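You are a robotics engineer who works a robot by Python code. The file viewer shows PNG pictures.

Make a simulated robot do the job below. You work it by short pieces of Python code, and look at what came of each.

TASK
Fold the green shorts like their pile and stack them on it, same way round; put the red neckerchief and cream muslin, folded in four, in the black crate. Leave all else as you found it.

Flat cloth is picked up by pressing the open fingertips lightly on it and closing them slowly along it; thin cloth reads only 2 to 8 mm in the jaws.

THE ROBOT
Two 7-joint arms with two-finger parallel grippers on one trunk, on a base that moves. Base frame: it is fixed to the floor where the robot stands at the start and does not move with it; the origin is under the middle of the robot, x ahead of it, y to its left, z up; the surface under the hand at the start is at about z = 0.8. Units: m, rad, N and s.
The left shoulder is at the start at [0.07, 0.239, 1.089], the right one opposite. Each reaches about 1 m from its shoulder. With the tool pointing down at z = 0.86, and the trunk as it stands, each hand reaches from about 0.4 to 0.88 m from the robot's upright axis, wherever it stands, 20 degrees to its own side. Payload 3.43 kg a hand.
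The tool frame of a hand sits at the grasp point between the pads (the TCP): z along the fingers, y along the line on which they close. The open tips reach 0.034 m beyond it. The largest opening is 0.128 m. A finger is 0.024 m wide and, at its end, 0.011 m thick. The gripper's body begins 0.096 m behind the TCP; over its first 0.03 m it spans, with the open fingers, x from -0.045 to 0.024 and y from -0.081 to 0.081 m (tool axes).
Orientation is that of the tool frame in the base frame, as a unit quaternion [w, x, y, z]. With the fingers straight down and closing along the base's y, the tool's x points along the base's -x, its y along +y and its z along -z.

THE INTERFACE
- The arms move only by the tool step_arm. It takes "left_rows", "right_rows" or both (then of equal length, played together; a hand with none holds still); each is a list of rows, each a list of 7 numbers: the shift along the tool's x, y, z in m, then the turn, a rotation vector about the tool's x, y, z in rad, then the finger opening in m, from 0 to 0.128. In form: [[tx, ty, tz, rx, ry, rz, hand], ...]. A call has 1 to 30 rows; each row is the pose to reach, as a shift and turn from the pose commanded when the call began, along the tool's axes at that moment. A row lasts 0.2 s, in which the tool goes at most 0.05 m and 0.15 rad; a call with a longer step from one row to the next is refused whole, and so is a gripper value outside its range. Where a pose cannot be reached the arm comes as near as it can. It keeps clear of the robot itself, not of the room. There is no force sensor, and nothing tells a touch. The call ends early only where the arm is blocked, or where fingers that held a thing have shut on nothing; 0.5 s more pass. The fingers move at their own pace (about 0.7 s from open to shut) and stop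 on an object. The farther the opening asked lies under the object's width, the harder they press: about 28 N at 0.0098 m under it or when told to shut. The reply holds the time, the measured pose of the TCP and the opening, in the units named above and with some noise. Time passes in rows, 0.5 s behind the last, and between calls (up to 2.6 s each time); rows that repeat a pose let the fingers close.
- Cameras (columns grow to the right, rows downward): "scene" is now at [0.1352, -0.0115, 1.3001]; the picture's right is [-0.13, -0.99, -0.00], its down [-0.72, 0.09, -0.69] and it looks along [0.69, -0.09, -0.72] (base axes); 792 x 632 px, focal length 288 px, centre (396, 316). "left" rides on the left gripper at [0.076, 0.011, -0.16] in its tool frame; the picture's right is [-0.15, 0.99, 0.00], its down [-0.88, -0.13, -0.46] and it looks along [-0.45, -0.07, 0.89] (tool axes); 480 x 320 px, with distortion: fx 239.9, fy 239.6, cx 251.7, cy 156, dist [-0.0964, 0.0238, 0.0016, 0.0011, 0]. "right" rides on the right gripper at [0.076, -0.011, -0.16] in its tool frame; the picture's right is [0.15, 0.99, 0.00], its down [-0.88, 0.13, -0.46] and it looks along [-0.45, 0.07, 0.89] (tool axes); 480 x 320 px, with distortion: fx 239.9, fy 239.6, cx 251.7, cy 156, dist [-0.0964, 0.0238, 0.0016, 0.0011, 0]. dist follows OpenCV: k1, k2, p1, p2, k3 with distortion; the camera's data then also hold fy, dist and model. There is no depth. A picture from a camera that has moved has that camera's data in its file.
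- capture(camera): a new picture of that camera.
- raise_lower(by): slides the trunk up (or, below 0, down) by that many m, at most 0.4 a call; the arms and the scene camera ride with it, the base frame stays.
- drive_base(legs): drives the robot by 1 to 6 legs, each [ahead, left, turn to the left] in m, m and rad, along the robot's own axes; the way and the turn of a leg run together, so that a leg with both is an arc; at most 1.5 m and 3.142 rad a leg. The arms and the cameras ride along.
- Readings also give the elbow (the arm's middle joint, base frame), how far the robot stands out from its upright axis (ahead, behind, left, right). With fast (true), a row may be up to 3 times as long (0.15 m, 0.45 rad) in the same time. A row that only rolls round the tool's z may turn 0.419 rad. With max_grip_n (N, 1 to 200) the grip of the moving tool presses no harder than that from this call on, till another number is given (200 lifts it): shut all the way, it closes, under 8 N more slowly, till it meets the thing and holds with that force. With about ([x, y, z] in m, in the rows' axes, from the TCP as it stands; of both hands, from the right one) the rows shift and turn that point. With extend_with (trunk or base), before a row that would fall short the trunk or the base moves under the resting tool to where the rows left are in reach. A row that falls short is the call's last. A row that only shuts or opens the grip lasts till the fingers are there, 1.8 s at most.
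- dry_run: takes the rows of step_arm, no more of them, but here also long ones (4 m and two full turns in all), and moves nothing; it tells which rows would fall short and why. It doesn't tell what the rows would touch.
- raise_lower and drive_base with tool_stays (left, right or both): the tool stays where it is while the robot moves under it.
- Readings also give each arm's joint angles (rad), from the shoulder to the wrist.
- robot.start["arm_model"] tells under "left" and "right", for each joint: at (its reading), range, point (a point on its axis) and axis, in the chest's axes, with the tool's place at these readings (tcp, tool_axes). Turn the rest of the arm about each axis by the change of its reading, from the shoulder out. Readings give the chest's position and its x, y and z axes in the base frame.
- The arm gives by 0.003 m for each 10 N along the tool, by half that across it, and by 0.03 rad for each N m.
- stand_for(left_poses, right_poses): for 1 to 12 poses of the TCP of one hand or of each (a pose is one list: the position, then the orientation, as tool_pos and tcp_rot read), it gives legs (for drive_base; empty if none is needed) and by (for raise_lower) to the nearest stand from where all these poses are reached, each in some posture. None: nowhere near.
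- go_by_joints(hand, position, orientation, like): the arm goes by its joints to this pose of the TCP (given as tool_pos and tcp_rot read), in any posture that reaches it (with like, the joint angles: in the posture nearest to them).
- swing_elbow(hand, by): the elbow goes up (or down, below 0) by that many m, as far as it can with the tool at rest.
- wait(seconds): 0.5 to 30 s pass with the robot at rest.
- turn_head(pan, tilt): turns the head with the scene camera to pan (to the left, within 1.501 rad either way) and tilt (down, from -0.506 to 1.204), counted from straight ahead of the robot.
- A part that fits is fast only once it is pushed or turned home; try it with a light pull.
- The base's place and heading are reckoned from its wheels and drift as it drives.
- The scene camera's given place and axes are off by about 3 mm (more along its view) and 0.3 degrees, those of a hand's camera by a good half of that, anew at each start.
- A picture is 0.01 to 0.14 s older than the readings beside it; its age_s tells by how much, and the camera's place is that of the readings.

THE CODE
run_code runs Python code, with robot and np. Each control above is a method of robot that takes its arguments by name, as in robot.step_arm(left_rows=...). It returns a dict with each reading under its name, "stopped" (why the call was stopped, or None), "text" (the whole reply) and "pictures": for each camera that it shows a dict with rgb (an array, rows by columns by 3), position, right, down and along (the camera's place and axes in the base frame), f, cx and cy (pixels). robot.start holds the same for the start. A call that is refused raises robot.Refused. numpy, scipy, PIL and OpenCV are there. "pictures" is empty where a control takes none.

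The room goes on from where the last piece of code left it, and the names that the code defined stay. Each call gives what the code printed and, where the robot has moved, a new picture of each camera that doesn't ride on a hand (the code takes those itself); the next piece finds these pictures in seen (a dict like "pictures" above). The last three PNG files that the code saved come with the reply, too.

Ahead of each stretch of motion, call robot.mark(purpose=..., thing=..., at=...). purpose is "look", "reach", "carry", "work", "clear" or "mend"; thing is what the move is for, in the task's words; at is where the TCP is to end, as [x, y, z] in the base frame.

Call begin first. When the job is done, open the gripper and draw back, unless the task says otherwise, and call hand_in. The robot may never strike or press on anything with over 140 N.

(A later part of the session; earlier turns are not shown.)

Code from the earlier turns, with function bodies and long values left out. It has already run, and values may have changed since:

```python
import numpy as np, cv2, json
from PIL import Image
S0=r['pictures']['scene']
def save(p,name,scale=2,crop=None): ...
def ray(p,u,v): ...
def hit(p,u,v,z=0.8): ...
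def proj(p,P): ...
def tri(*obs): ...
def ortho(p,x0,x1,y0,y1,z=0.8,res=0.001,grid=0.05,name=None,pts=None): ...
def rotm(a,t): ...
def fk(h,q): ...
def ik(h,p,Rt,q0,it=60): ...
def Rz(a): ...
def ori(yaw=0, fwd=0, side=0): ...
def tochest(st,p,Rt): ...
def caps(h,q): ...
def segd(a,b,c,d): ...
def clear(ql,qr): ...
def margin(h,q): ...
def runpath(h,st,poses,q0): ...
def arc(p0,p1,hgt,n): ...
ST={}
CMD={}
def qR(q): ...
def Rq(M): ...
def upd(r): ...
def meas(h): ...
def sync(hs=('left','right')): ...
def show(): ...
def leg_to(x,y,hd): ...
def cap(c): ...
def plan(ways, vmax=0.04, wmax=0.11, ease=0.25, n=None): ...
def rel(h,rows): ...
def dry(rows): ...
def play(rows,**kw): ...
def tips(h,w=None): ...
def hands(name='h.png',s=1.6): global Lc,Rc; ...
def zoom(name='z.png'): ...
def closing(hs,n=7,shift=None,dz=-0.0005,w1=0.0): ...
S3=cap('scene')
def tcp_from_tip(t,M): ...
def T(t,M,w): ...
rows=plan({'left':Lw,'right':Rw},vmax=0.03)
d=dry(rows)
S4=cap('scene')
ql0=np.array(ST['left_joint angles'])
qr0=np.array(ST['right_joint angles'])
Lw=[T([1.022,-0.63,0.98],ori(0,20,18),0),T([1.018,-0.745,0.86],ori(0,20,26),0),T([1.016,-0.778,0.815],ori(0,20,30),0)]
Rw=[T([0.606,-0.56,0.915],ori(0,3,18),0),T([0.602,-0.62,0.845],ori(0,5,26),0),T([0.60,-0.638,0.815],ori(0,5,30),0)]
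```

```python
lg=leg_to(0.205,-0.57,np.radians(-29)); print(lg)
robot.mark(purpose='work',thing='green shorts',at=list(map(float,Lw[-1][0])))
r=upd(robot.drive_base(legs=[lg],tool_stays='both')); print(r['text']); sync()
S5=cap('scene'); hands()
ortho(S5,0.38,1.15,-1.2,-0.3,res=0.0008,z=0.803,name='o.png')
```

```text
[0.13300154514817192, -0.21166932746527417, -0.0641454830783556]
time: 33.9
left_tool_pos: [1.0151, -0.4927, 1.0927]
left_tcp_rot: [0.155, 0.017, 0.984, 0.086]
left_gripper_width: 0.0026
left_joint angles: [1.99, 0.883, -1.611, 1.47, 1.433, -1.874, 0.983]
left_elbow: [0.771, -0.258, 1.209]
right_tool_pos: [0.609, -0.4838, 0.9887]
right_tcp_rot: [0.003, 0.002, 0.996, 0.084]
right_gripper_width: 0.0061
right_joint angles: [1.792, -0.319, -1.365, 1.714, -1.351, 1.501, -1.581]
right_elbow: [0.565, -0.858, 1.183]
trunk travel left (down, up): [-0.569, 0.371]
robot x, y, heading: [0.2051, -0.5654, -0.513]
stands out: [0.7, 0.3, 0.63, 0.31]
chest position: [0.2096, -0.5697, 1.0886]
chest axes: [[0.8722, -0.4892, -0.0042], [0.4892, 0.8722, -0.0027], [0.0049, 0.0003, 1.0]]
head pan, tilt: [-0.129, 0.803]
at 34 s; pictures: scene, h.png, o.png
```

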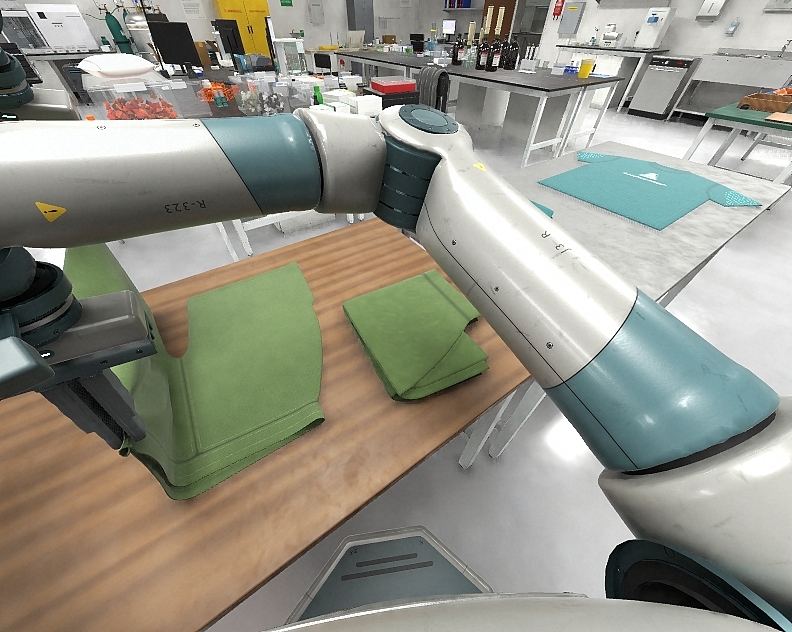

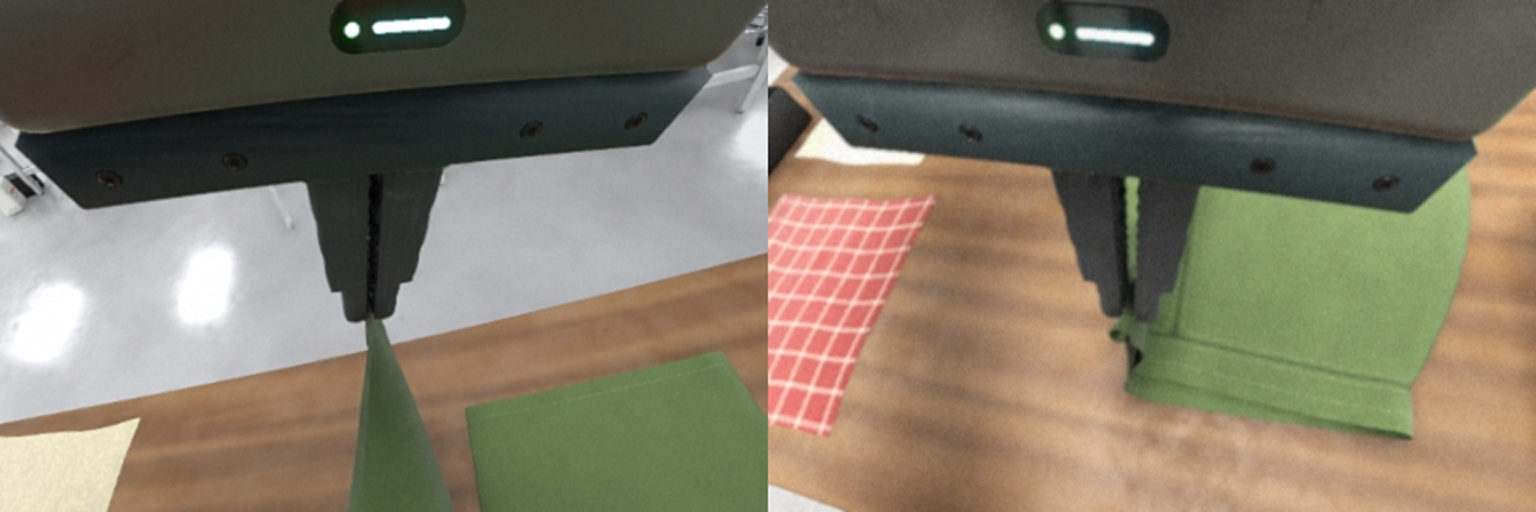

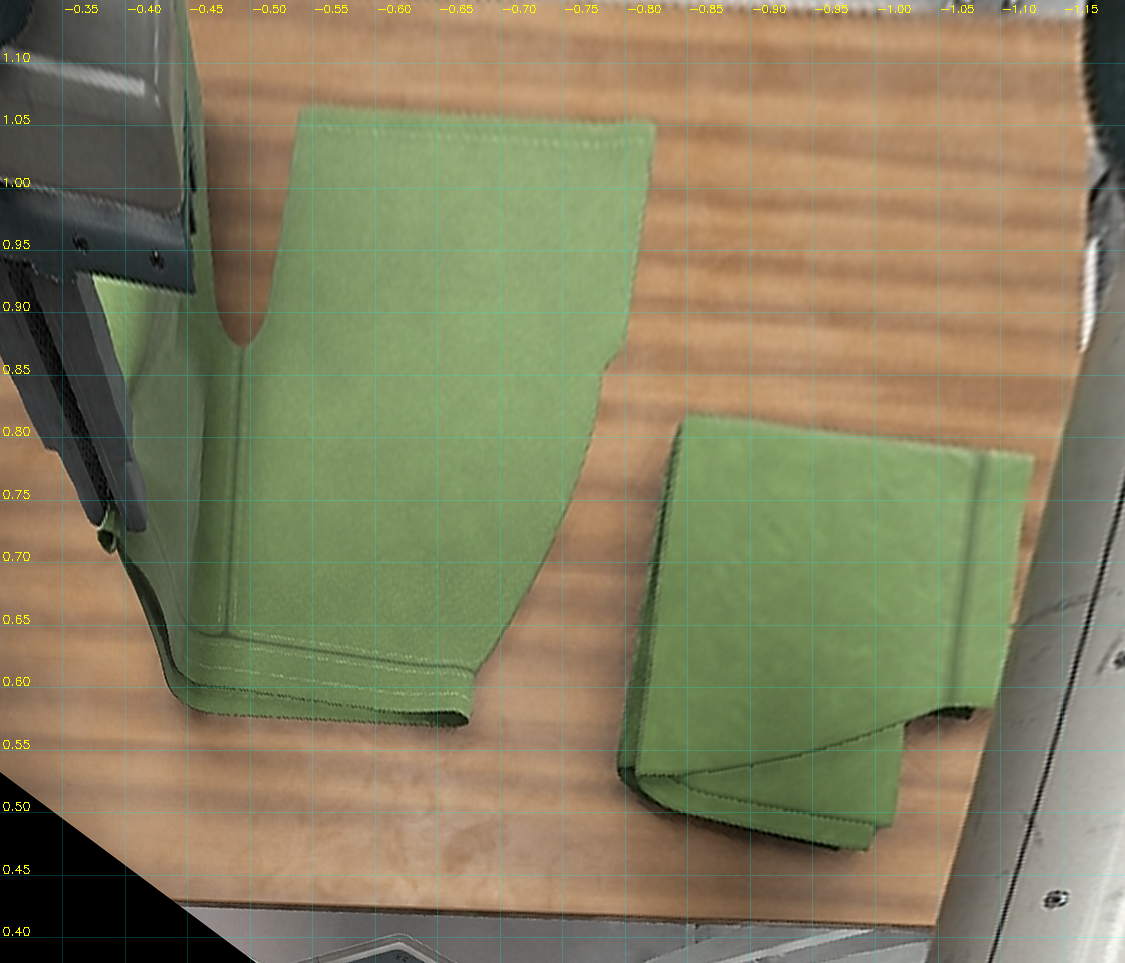

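```python
Lw=[T([1.021,-0.625,0.985],ori(0,19,18),0),T([1.015,-0.742,0.868],ori(0,19,26),0),T([1.013,-0.778,0.820],ori(0,18,30),0)]
Rw=[T([0.606,-0.555,0.918],ori(0,3,18),0),T([0.601,-0.617,0.848],ori(0,5,26),0),T([0.599,-0.638,0.818],ori(0,5,30),0)]
rows=plan({'left':Lw,'right':Rw},vmax=0.028)
d=dry(rows); print(d['text'])
if d['text'].startswith('every row'):
    robot.mark(purpose='work',thing='green shorts',at=list(map(float,Lw[-1][0])))
    play(rows); show(); hands(); zoom()
    S6=cap('scene'); ortho(S6,0.5,1.15,-0.95,-0.35,res=0.0007,z=0.806,name='o.png')
```

```text
every row is in reach
left [ 1.003  -0.7942  0.8476] cmd [ 1.0025 -0.7942  0.848 ] z [ 0.31  0.47 -0.82] y [-0.    0.87  0.5 ] w 0.0026 q [1.592, 0.044, -1.843, 0.675, 1.278, -1.73, 1.035] elb [0.751, -0.616, 1.09]
right [ 0.5957 -0.6556  0.8473] cmd [ 0.596  -0.6549  0.8473] z [ 0.09  0.5  -0.86] y [-0.    0.87  0.5 ] w 0.0061 q [1.374, 0.276, -1.471, 2.159, -1.684, 1.182, -1.77] elb [0.467, -1.09, 1.01]
t 38.7 base [0.2051, -0.5654, -0.513] chest [0.2089, -0.5725, 1.089] stopped None
at 40 s; pictures: scene, h.png, z.png, o.png
```

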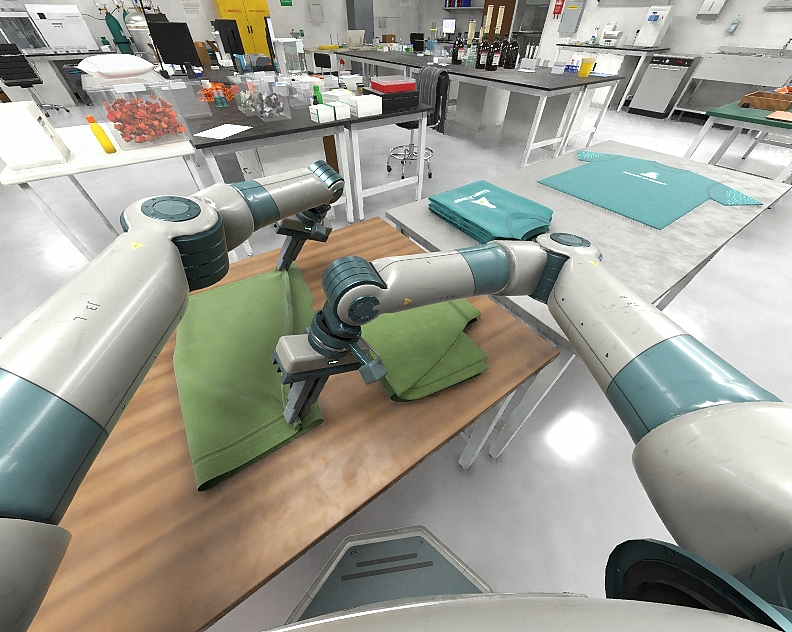

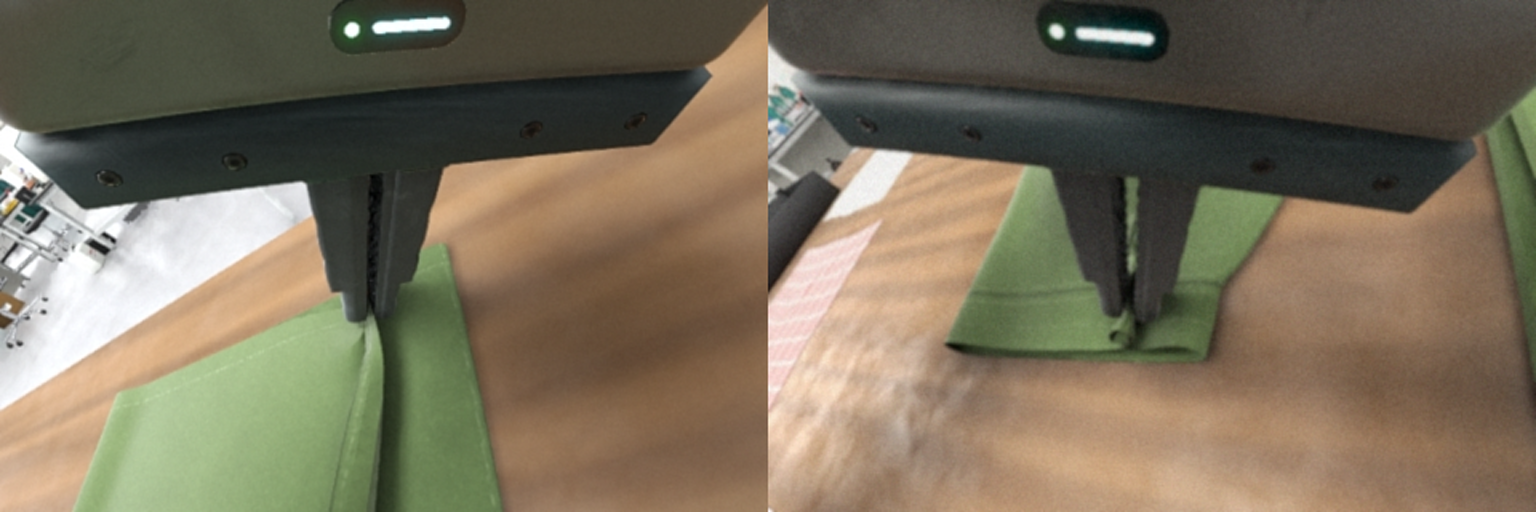

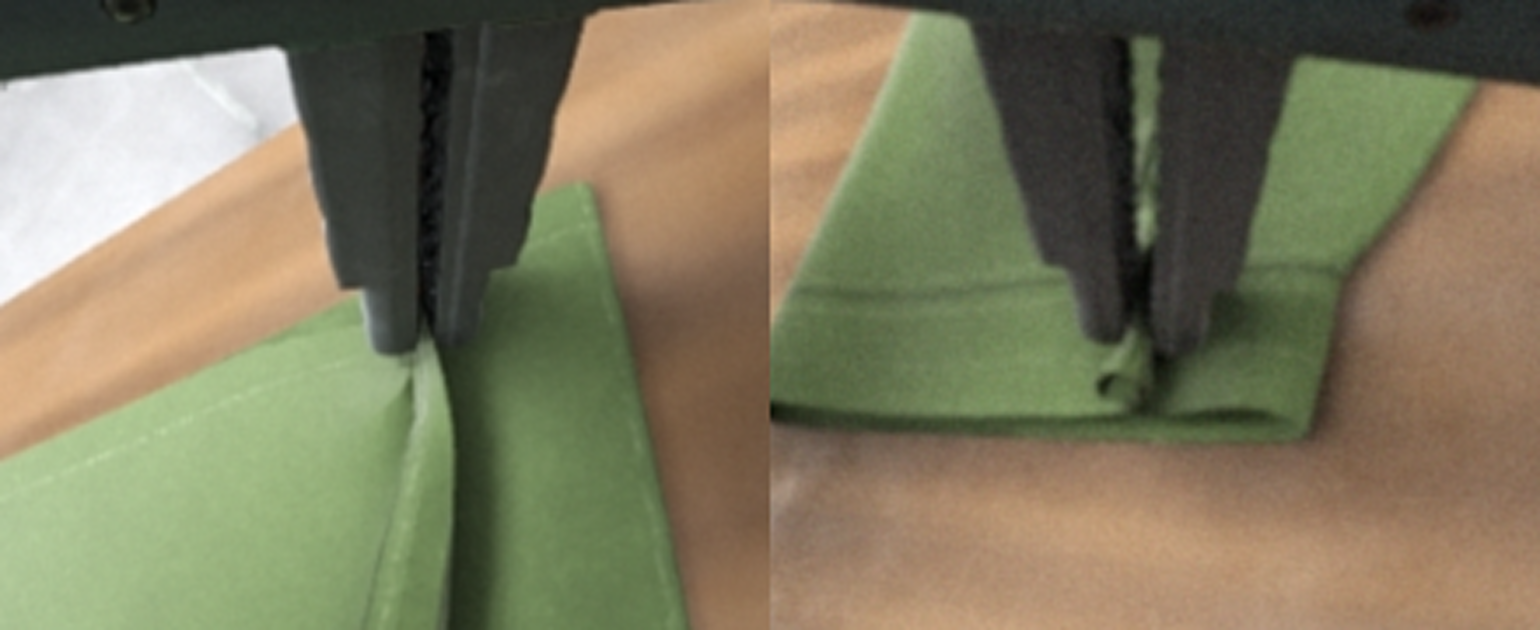

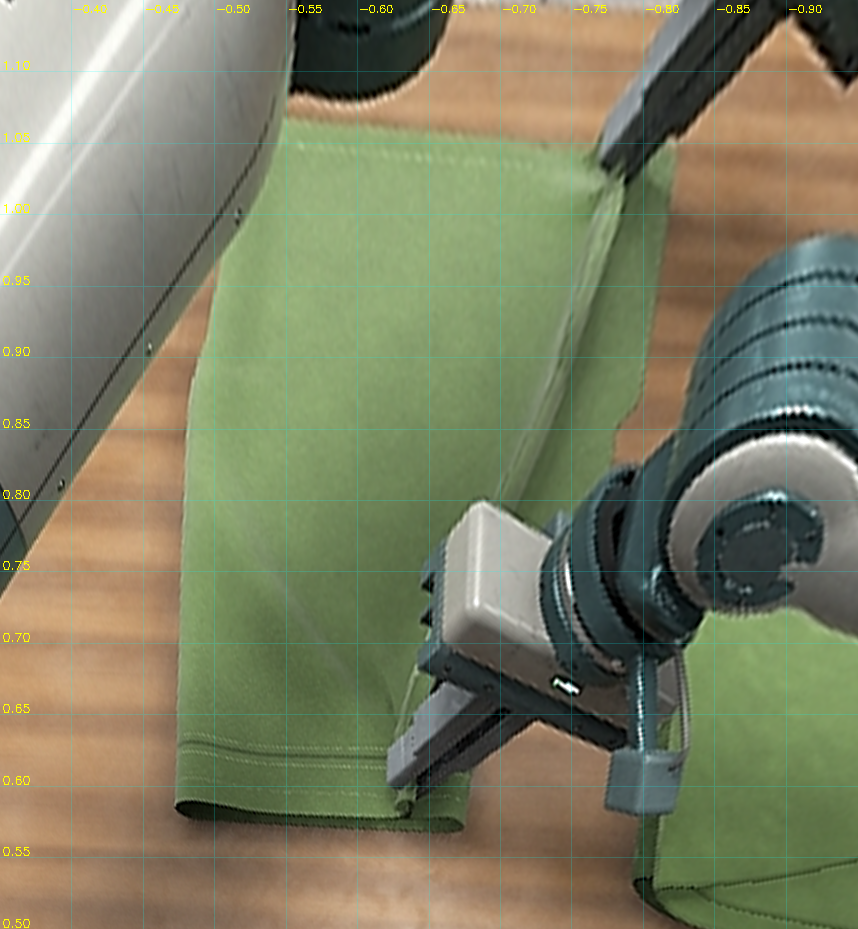

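```python
Lw=[T([1.013,-0.786,0.820],ori(0,18,28),0.006),T([1.013,-0.805,0.821],ori(0,18,20),0.032)]
Rw=[T([0.599,-0.645,0.818],ori(0,5,28),0.008),T([0.599,-0.664,0.819],ori(0,5,20),0.032)]
Lw[0]=(Lw[0][0],Lw[0][1],0.0); Rw[0]=(Rw[0][0],Rw[0][1],0.0)
rows=plan({'left':Lw,'right':Rw},vmax=0.006,wmax=0.05)
print(len(rows['left']),[round(r[2],3) for r in rows['left']])
robot.mark(purpose='clear',thing='green shorts',at=list(map(float,Lw[-1][0])))
play(rows); show(); hands(); zoom()
S6=cap('scene'); ortho(S6,0.5,1.15,-0.95,-0.35,res=0.0007,z=0.806,name='o.png')
```

```text
6 [np.float64(0.0), np.float64(0.0), np.float64(0.009), np.float64(0.019), np.float64(0.028), np.float64(0.032)]
left [ 1.0033 -0.8169  0.851 ] cmd [ 1.0025 -0.8161  0.8514] z [ 0.31  0.33 -0.89] y [-0.    0.94  0.34] w 0.0316 q [1.616, 0.093, -1.808, 0.754, 1.339, -1.63, 1.115] elb [0.761, -0.599, 1.101]
right [ 0.5958 -0.6762  0.8511] cmd [ 0.596  -0.6756  0.8508] z [ 0.09  0.34 -0.93] y [-0.    0.94  0.35] w 0.0318 q [1.473, 0.241, -1.517, 2.159, -1.669, 1.288, -1.721] elb [0.482, -1.081, 1.05]
t 41.3 base [0.2051, -0.5654, -0.513] chest [0.209, -0.5725, 1.0886] stopped None
at 41 s; pictures: scene, h.png, z.png, o.png
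```

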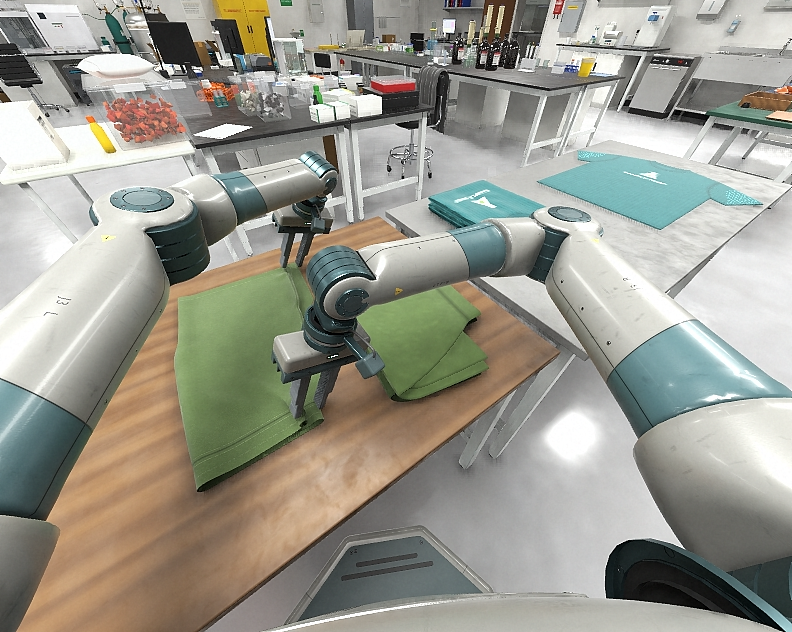

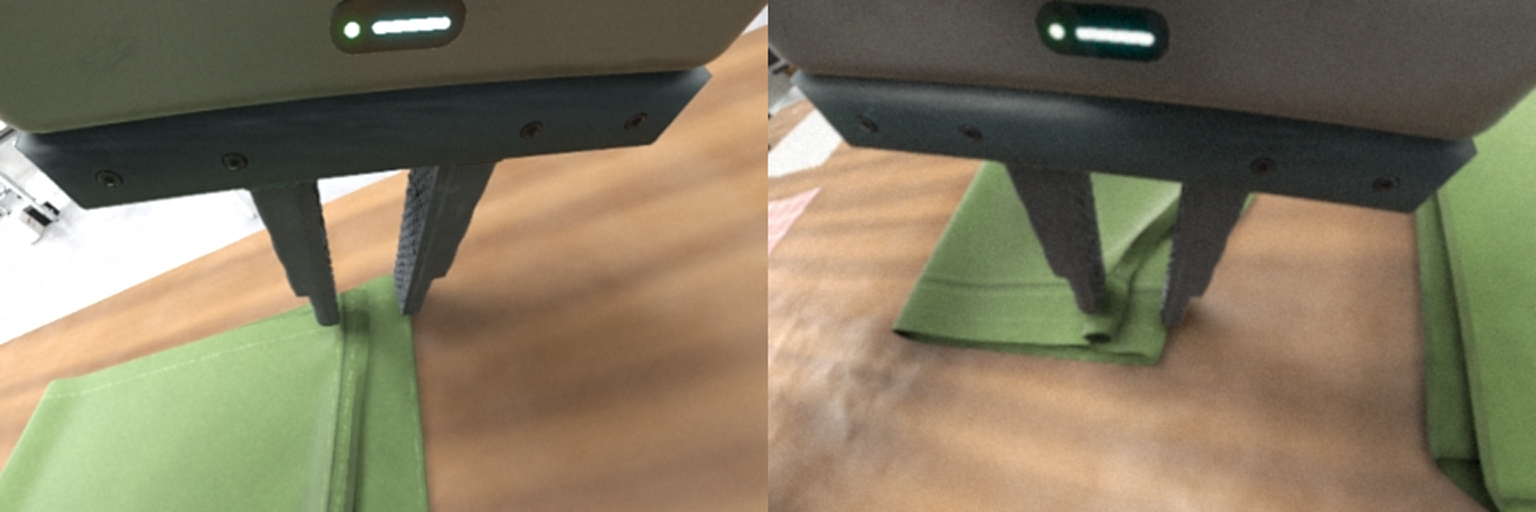

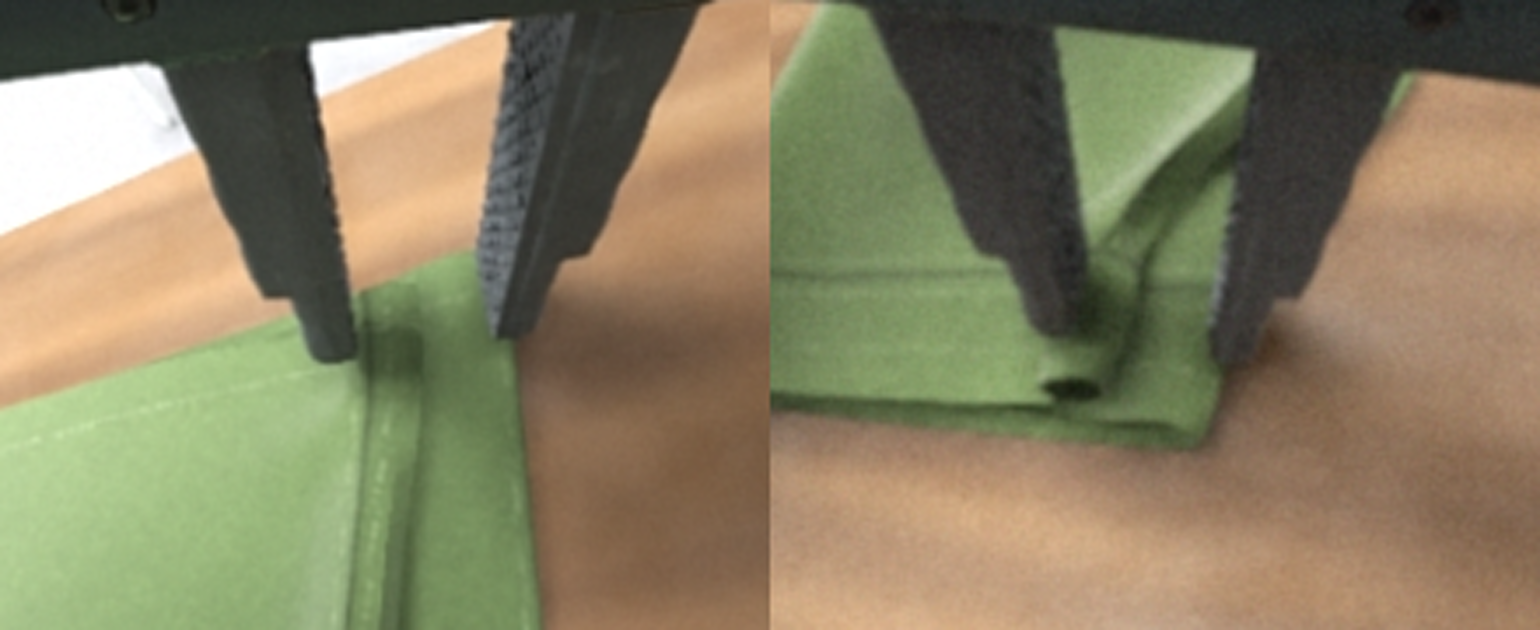

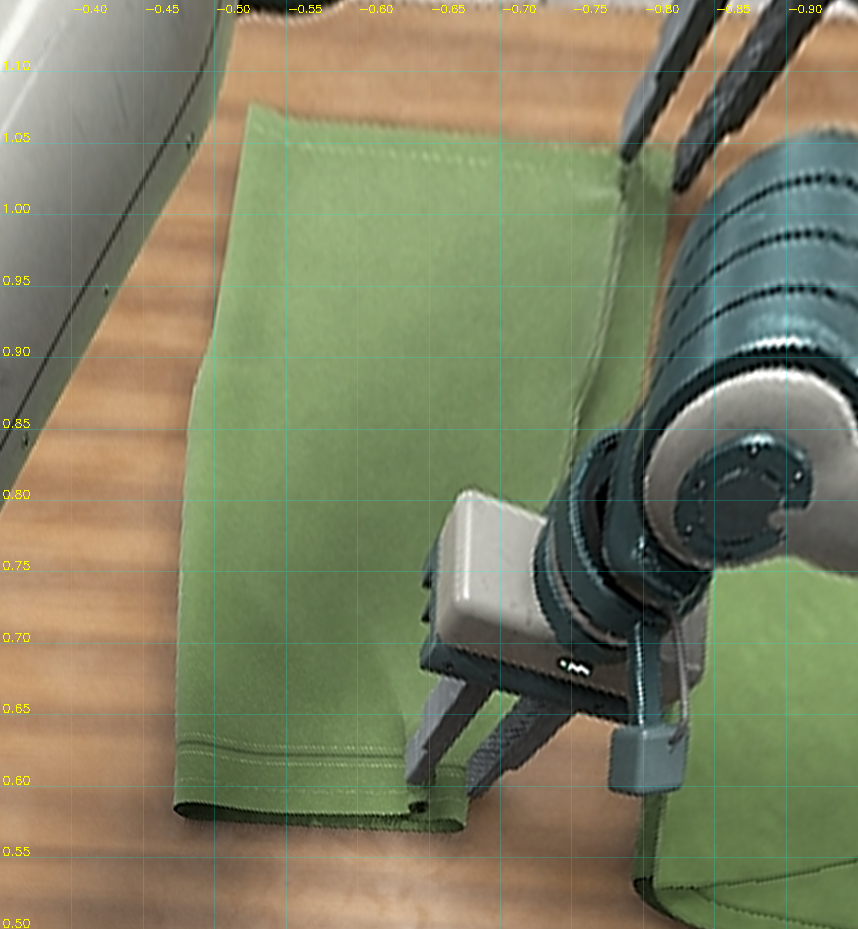

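```python
hands()
a=ortho(Lc,0.88,1.08,-0.88,-0.68,res=0.0003,z=0.812,grid=0.02,pts=tips('left'))
b=ortho(Rc,0.54,0.74,-0.76,-0.56,res=0.0003,z=0.812,grid=0.02,pts=tips('right'))
Image.fromarray(np.hstack([a[:660,:660],b[:660,:660]])).save('o.png')
save(cap('scene'),'s.png',6,(230,240,350,450))
print(np.round(tips('left'),4),np.round(tips('right'),4))
```

```text
[[ 1.0024 -0.7896  0.8226]
 [ 1.0253 -0.7922  0.8296]
 [ 1.0025 -0.8193  0.8117]
 [ 1.0253 -0.8218  0.8187]] [[ 0.5868 -0.6492  0.8238]
 [ 0.6108 -0.6499  0.8258]
 [ 0.5869 -0.6791  0.8128]
 [ 0.6108 -0.6798  0.8148]]
at 41 s; pictures: h.png, o.png, s.png
```

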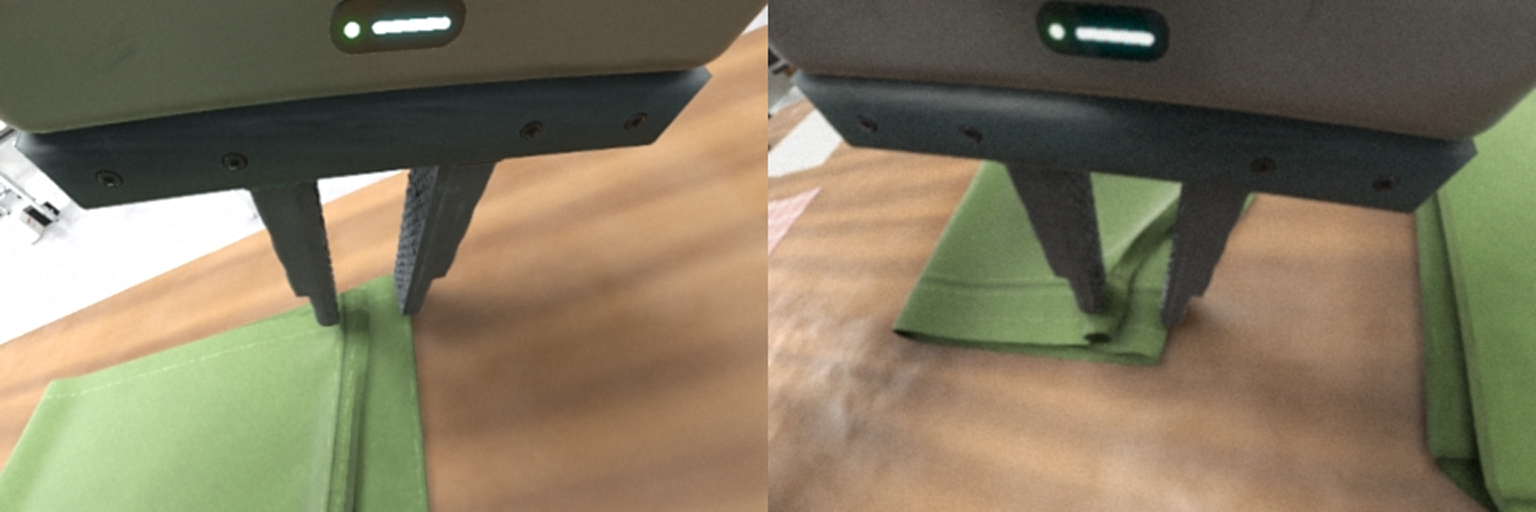

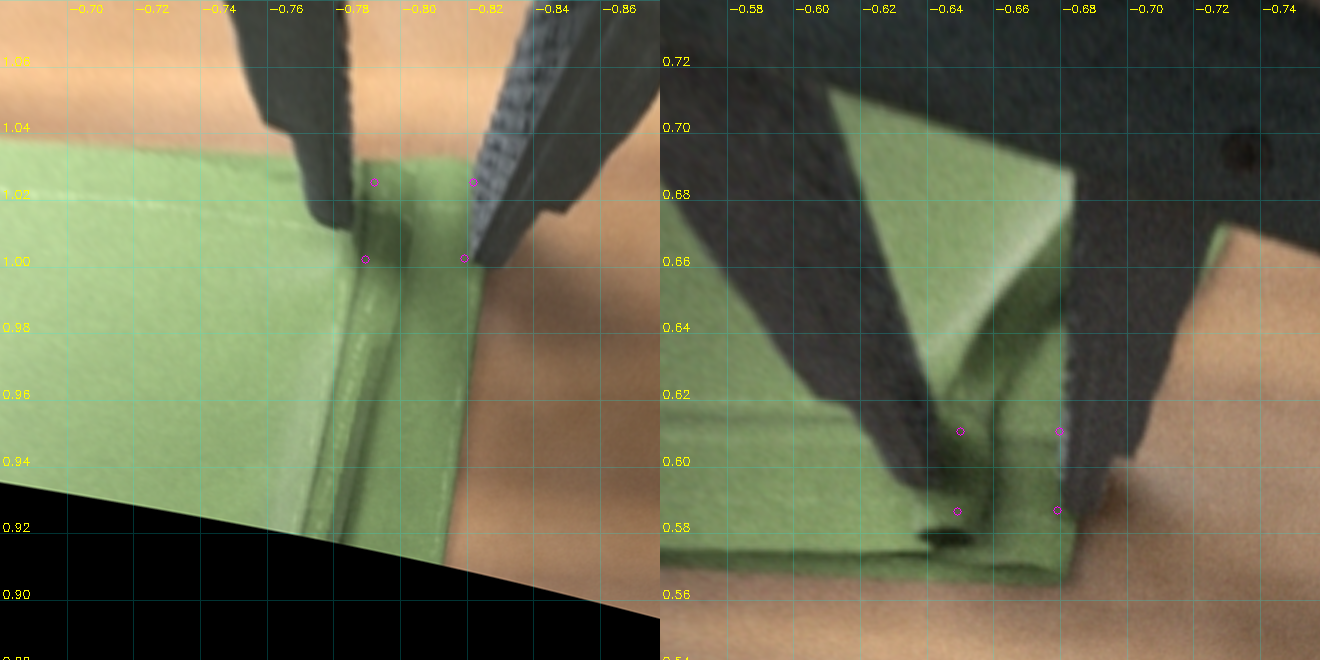

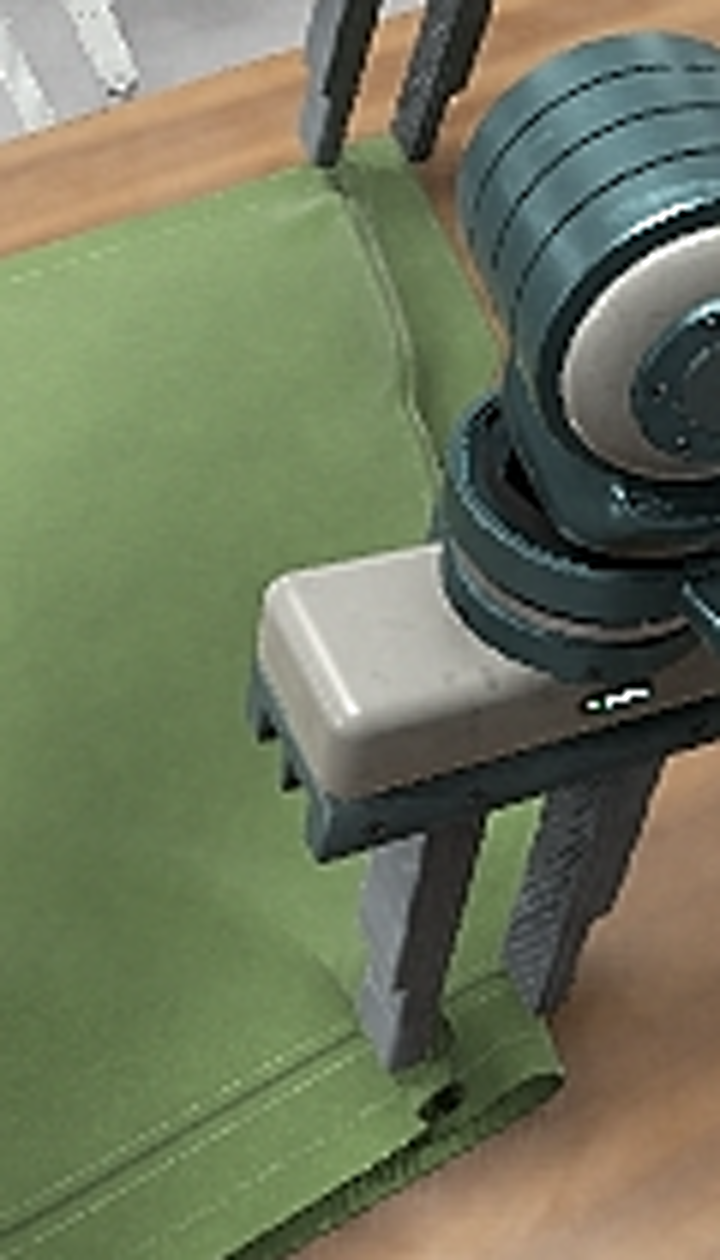

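```python
Lw=[T([1.013,-0.815,0.817],ori(0,16,8),0.032),T([1.013,-0.845,0.814],ori(0,16,0),0.032),T([1.01,-0.86,0.85],ori(0,16,0),0.032)]
Rw=[T([0.599,-0.674,0.817],ori(0,4,8),0.032),T([0.599,-0.704,0.814],ori(0,3,0),0.032),T([0.597,-0.715,0.85],ori(0,3,0),0.032)]
rows=plan({'left':Lw,'right':Rw},vmax=0.012,wmax=0.08)
d=dry(rows); print(d['text'],len(rows['left']))
robot.mark(purpose='work',thing='green shorts',at=list(map(float,Lw[-1][0])))
play(rows); show(); hands()
S6=cap('scene'); ortho(S6,0.5,1.15,-0.95,-0.35,res=0.0007,z=0.806,name='o.png')
```

```text
every row is in reach 11
left [ 1.0018 -0.8605  0.8825] cmd [ 1.0006 -0.86    0.8827] z [ 0.28  0.   -0.96] y [-0.  1. -0.] w 0.0316 q [1.628, 0.204, -1.628, 0.901, 1.375, -1.468, 1.222] elb [0.78, -0.556, 1.111]
right [ 0.5948 -0.7154  0.8839] cmd [ 0.5952 -0.715   0.884 ] z [ 0.05  0.   -1.  ] y [0. 1. 0.] w 0.0318 q [1.66, 0.136, -1.56, 2.11, -1.539, 1.538, -1.677] elb [0.508, -1.045, 1.128]
t 44.5 base [0.2051, -0.5654, -0.513] chest [0.2091, -0.5722, 1.0886] stopped None
at 44 s; pictures: scene, h.png, o.png
```

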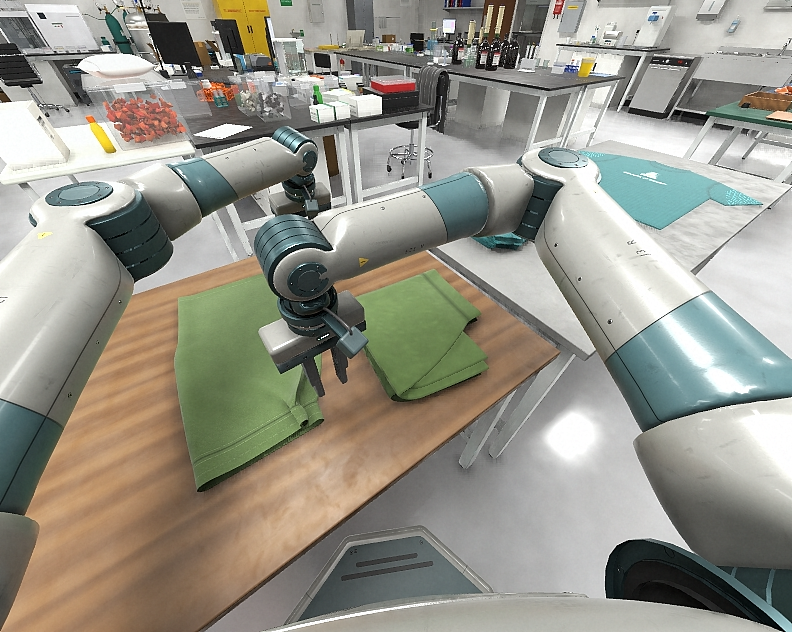

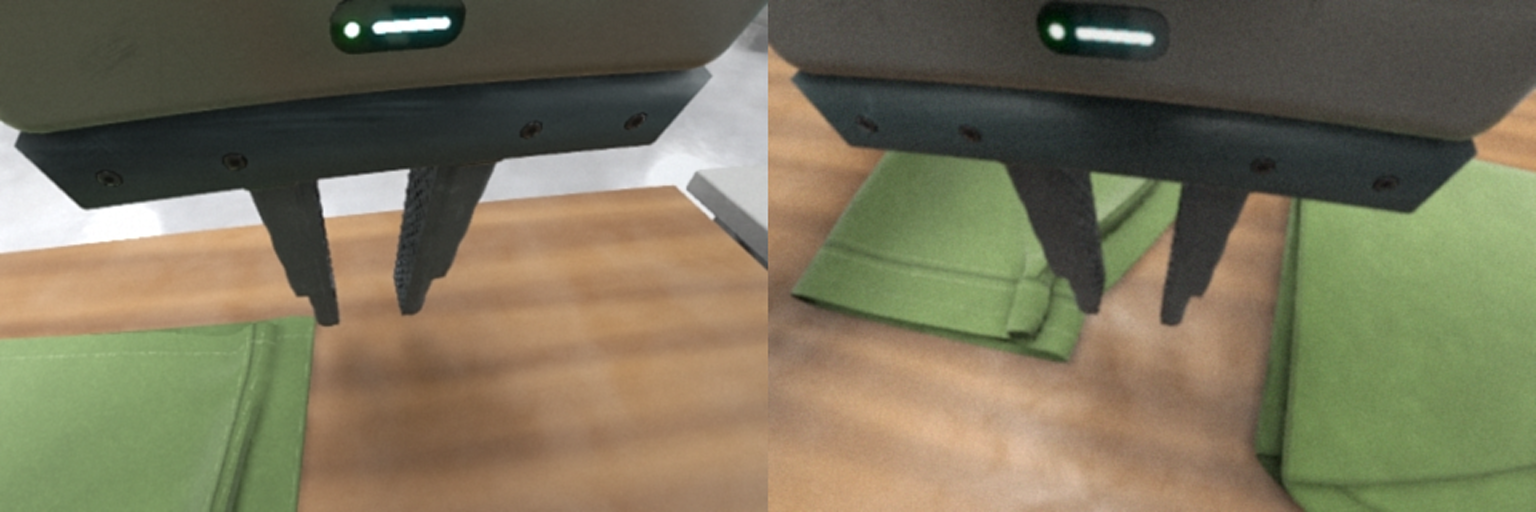

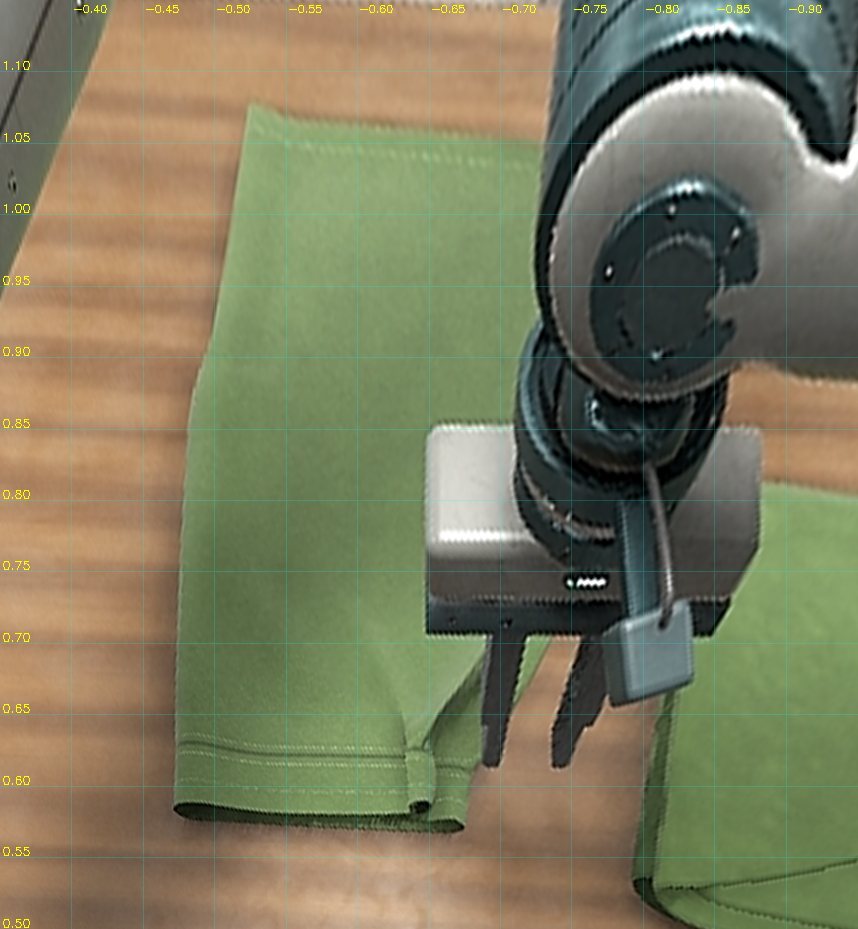

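```python
def avg(c,n=6):
    ps=[cap(c) for _ in range(n)]; p=dict(ps[-1]); p['rgb']=np.mean([q['rgb'].astype(float) for q in ps],0).round().astype(np.uint8); return p
La=avg('left');Ra=avg('right');Sa=avg('scene')
def enh(im):
    im=im.astype(float); lo,hi=np.percentile(im,0.5),np.percentile(im,99.5); return np.clip((im-lo)/(hi-lo)*255,0,255).astype(np.uint8)
save(enh(La['rgb'][0:140,260:400][::-1,::-1].copy()),'l.png',7)
save(enh(Ra['rgb'][80:220,220:360][::-1,::-1].copy()),'r.png',7)
save(enh(Sa['rgb'][360:450,260:350].copy()),'s.png',10)
```

```text
at 44 s; pictures: l.png, r.png, s.png
```

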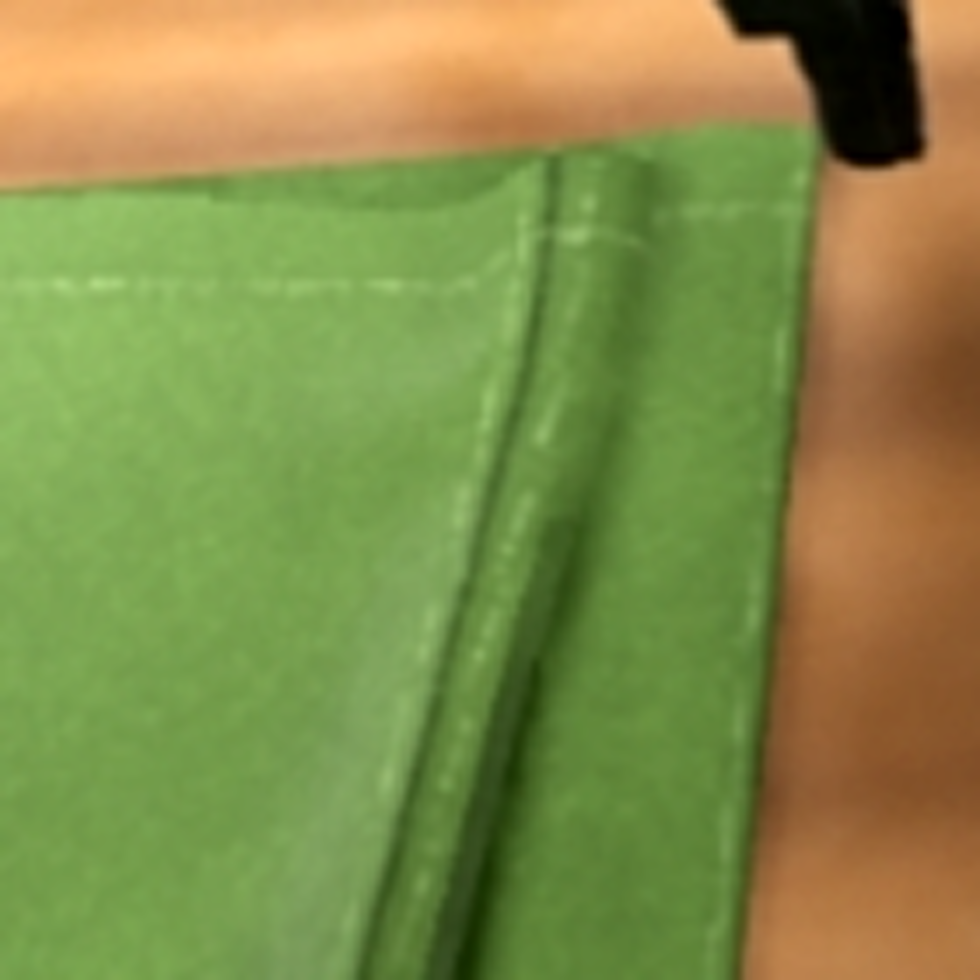

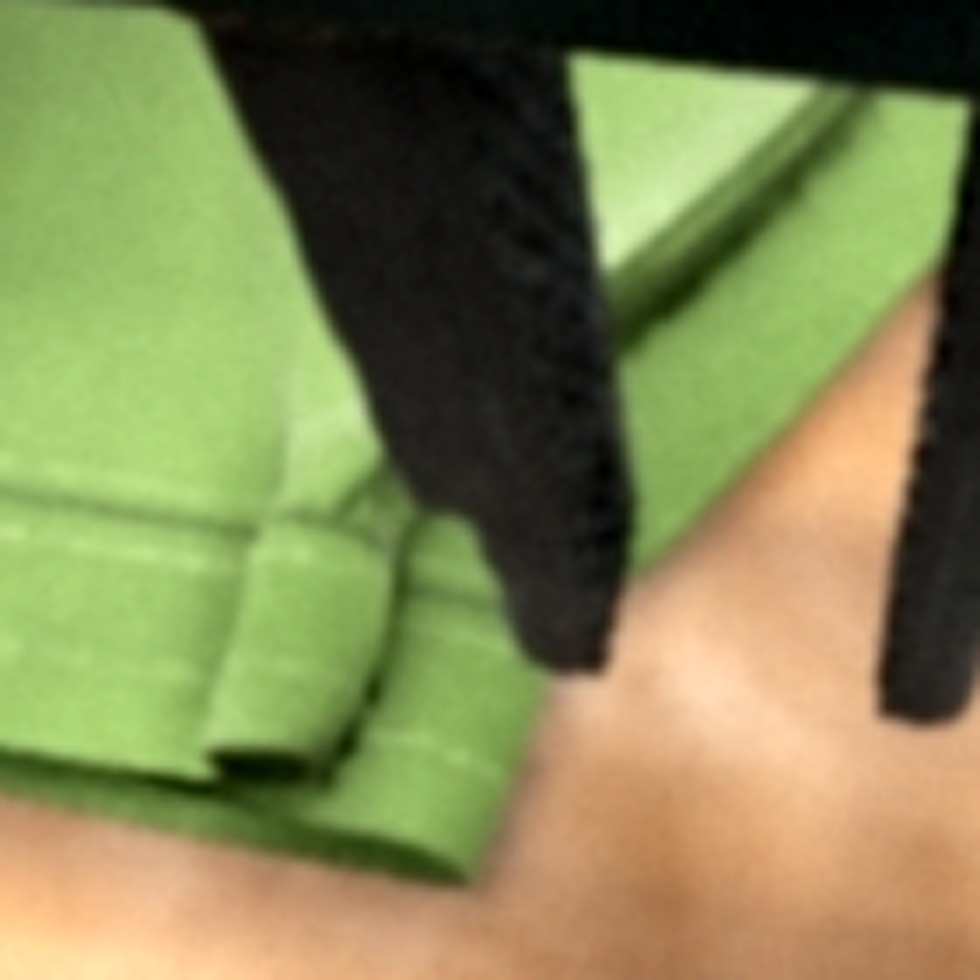

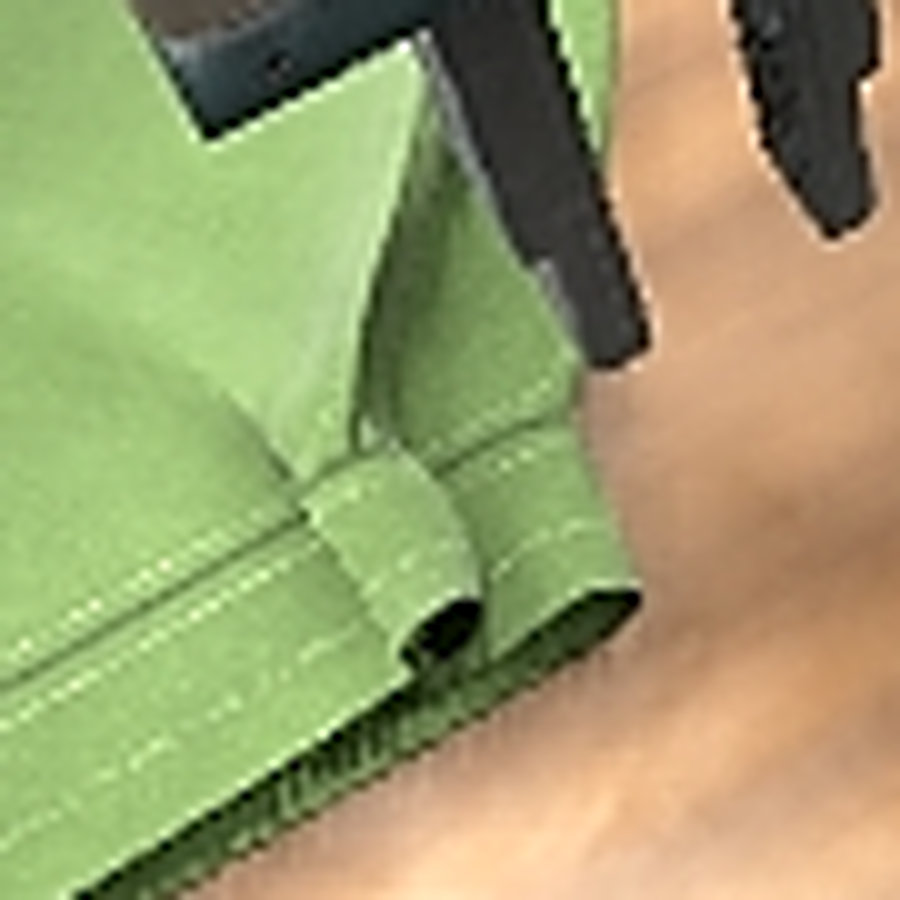

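```python
def wtilt(M,axis,deg): return rotm(axis,np.radians(deg))@M
def oX(yaw,lean,fwd=0):
    # jaws close along the direction 'yaw' (deg, 0 = +x); lean>0: fingers point that way
    return ori(yaw-90,fwd,lean)
print(oX(0,10)[:,2],oX(0,10)[:,1])
ql0=np.array(ST['left_joint angles']); qr0=np.array(ST['right_joint angles'])
for st in[(0.235,-0.63,-3),(0.245,-0.63,-3),(0.245,-0.65,0),(0.25,-0.64,-2),(0.245,-0.62,0)]:
    st=(st[0],st[1],np.radians(st[2]),1.089)
    Lp=[T([1.05,-0.565,0.85],oX(60,0),0),T([1.047,-0.565,0.85],oX(-3,-7),0),T([1.047,-0.565,0.803],oX(-3,-7),0),T([0.85,-0.555,0.98],oX(-3,15),0),T([0.68,-0.545,0.82],oX(-3,40),0)]
    Rp=[T([0.85,-0.70,0.87],oX(60,0),0),T([1.026,-0.765,0.85],oX(-3,-7,-5),0),T([1.026,-0.765,0.803],oX(-3,-7,-5),0),T([0.84,-0.755,0.98],oX(-3,15,-5),0),T([0.68,-0.745,0.82],oX(-3,40,-5),0)]
    ql,el=runpath('left',st,[w[:2] for w in Lp],ql0); qr,er=runpath('right',st,[w[:2] for w in Rp],qr0)
    print(np.round(st,3),el.round(3),er.round(3),np.round([clear(a,b) for a,b in zip(ql,qr)],3),ql[2].round(2),qr[2].round(2),qr[-1].round(2))
```

```text
[ 1.73648178e-01  1.92788205e-17 -9.84807753e-01] [9.84807753e-01 1.09335624e-16 1.73648178e-01]
[ 0.235 -0.63  -0.052  1.089] [0.    0.01  0.009 0.    0.085] [0.    0.    0.    0.    0.081] [0.073 0.075 0.075 0.072 0.003] [ 1.54 -0.06 -1.56  0.26  1.59 -1.65 -1.26] [ 1.55 -0.03 -1.66  0.3  -1.37  1.62 -1.23] [ 1.72  0.35 -2.    2.48 -2.36  1.67  0.73]
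[ 0.245 -0.63  -0.052  1.089] [0.    0.001 0.001 0.    0.093] [0.   0.   0.   0.   0.09] [ 0.073  0.074  0.074  0.072 -0.008] [ 1.54 -0.07 -1.56  0.23  1.59 -1.66 -1.27] [ 1.56  0.06 -1.67  0.52 -1.35  1.59 -1.12] [ 1.74  0.31 -2.03  2.48 -2.35  1.66  0.79]
[ 0.245 -0.65   0.     1.089] [0.    0.009 0.009 0.211 0.437] [0.    0.    0.    0.    0.091] [0.073 0.074 0.074 0.045 0.045] [ 1.54 -0.16 -1.55  0.09  1.57 -1.66 -1.37] [ 1.57  0.15 -1.67  0.65 -1.35  1.57 -1.02] [ 1.78  0.25 -2.06  2.48 -2.3   1.67  0.9 ]
[ 0.25  -0.64  -0.035  1.089] [0.  0.  0.  0.  0.1] [0.    0.    0.    0.    0.093] [ 0.073  0.074  0.074  0.072 -0.016] [ 1.55 -0.03 -1.6   0.33  1.63 -1.66 -1.22] [ 1.57  0.11 -1.67  0.63 -1.35  1.57 -1.04] [ 1.77  0.26 -2.05  2.48 -2.32  1.67  0.86]
[ 0.245 -0.62   0.     1.089] [0.    0.013 0.015 0.202 0.432] [0.    0.    0.    0.    0.109] [0.073 0.075 0.076 0.046 0.06 ] [ 1.54 -0.19 -1.55  0.11  1.57 -1.66 -1.32] [ 1.57  0.21 -1.68  0.69 -1.35  1.57 -1.04] [ 1.73  0.39 -2.04  2.48 -2.35  1.68  0.78]
at 44 s; pictures: none, as the robot has not moved
```

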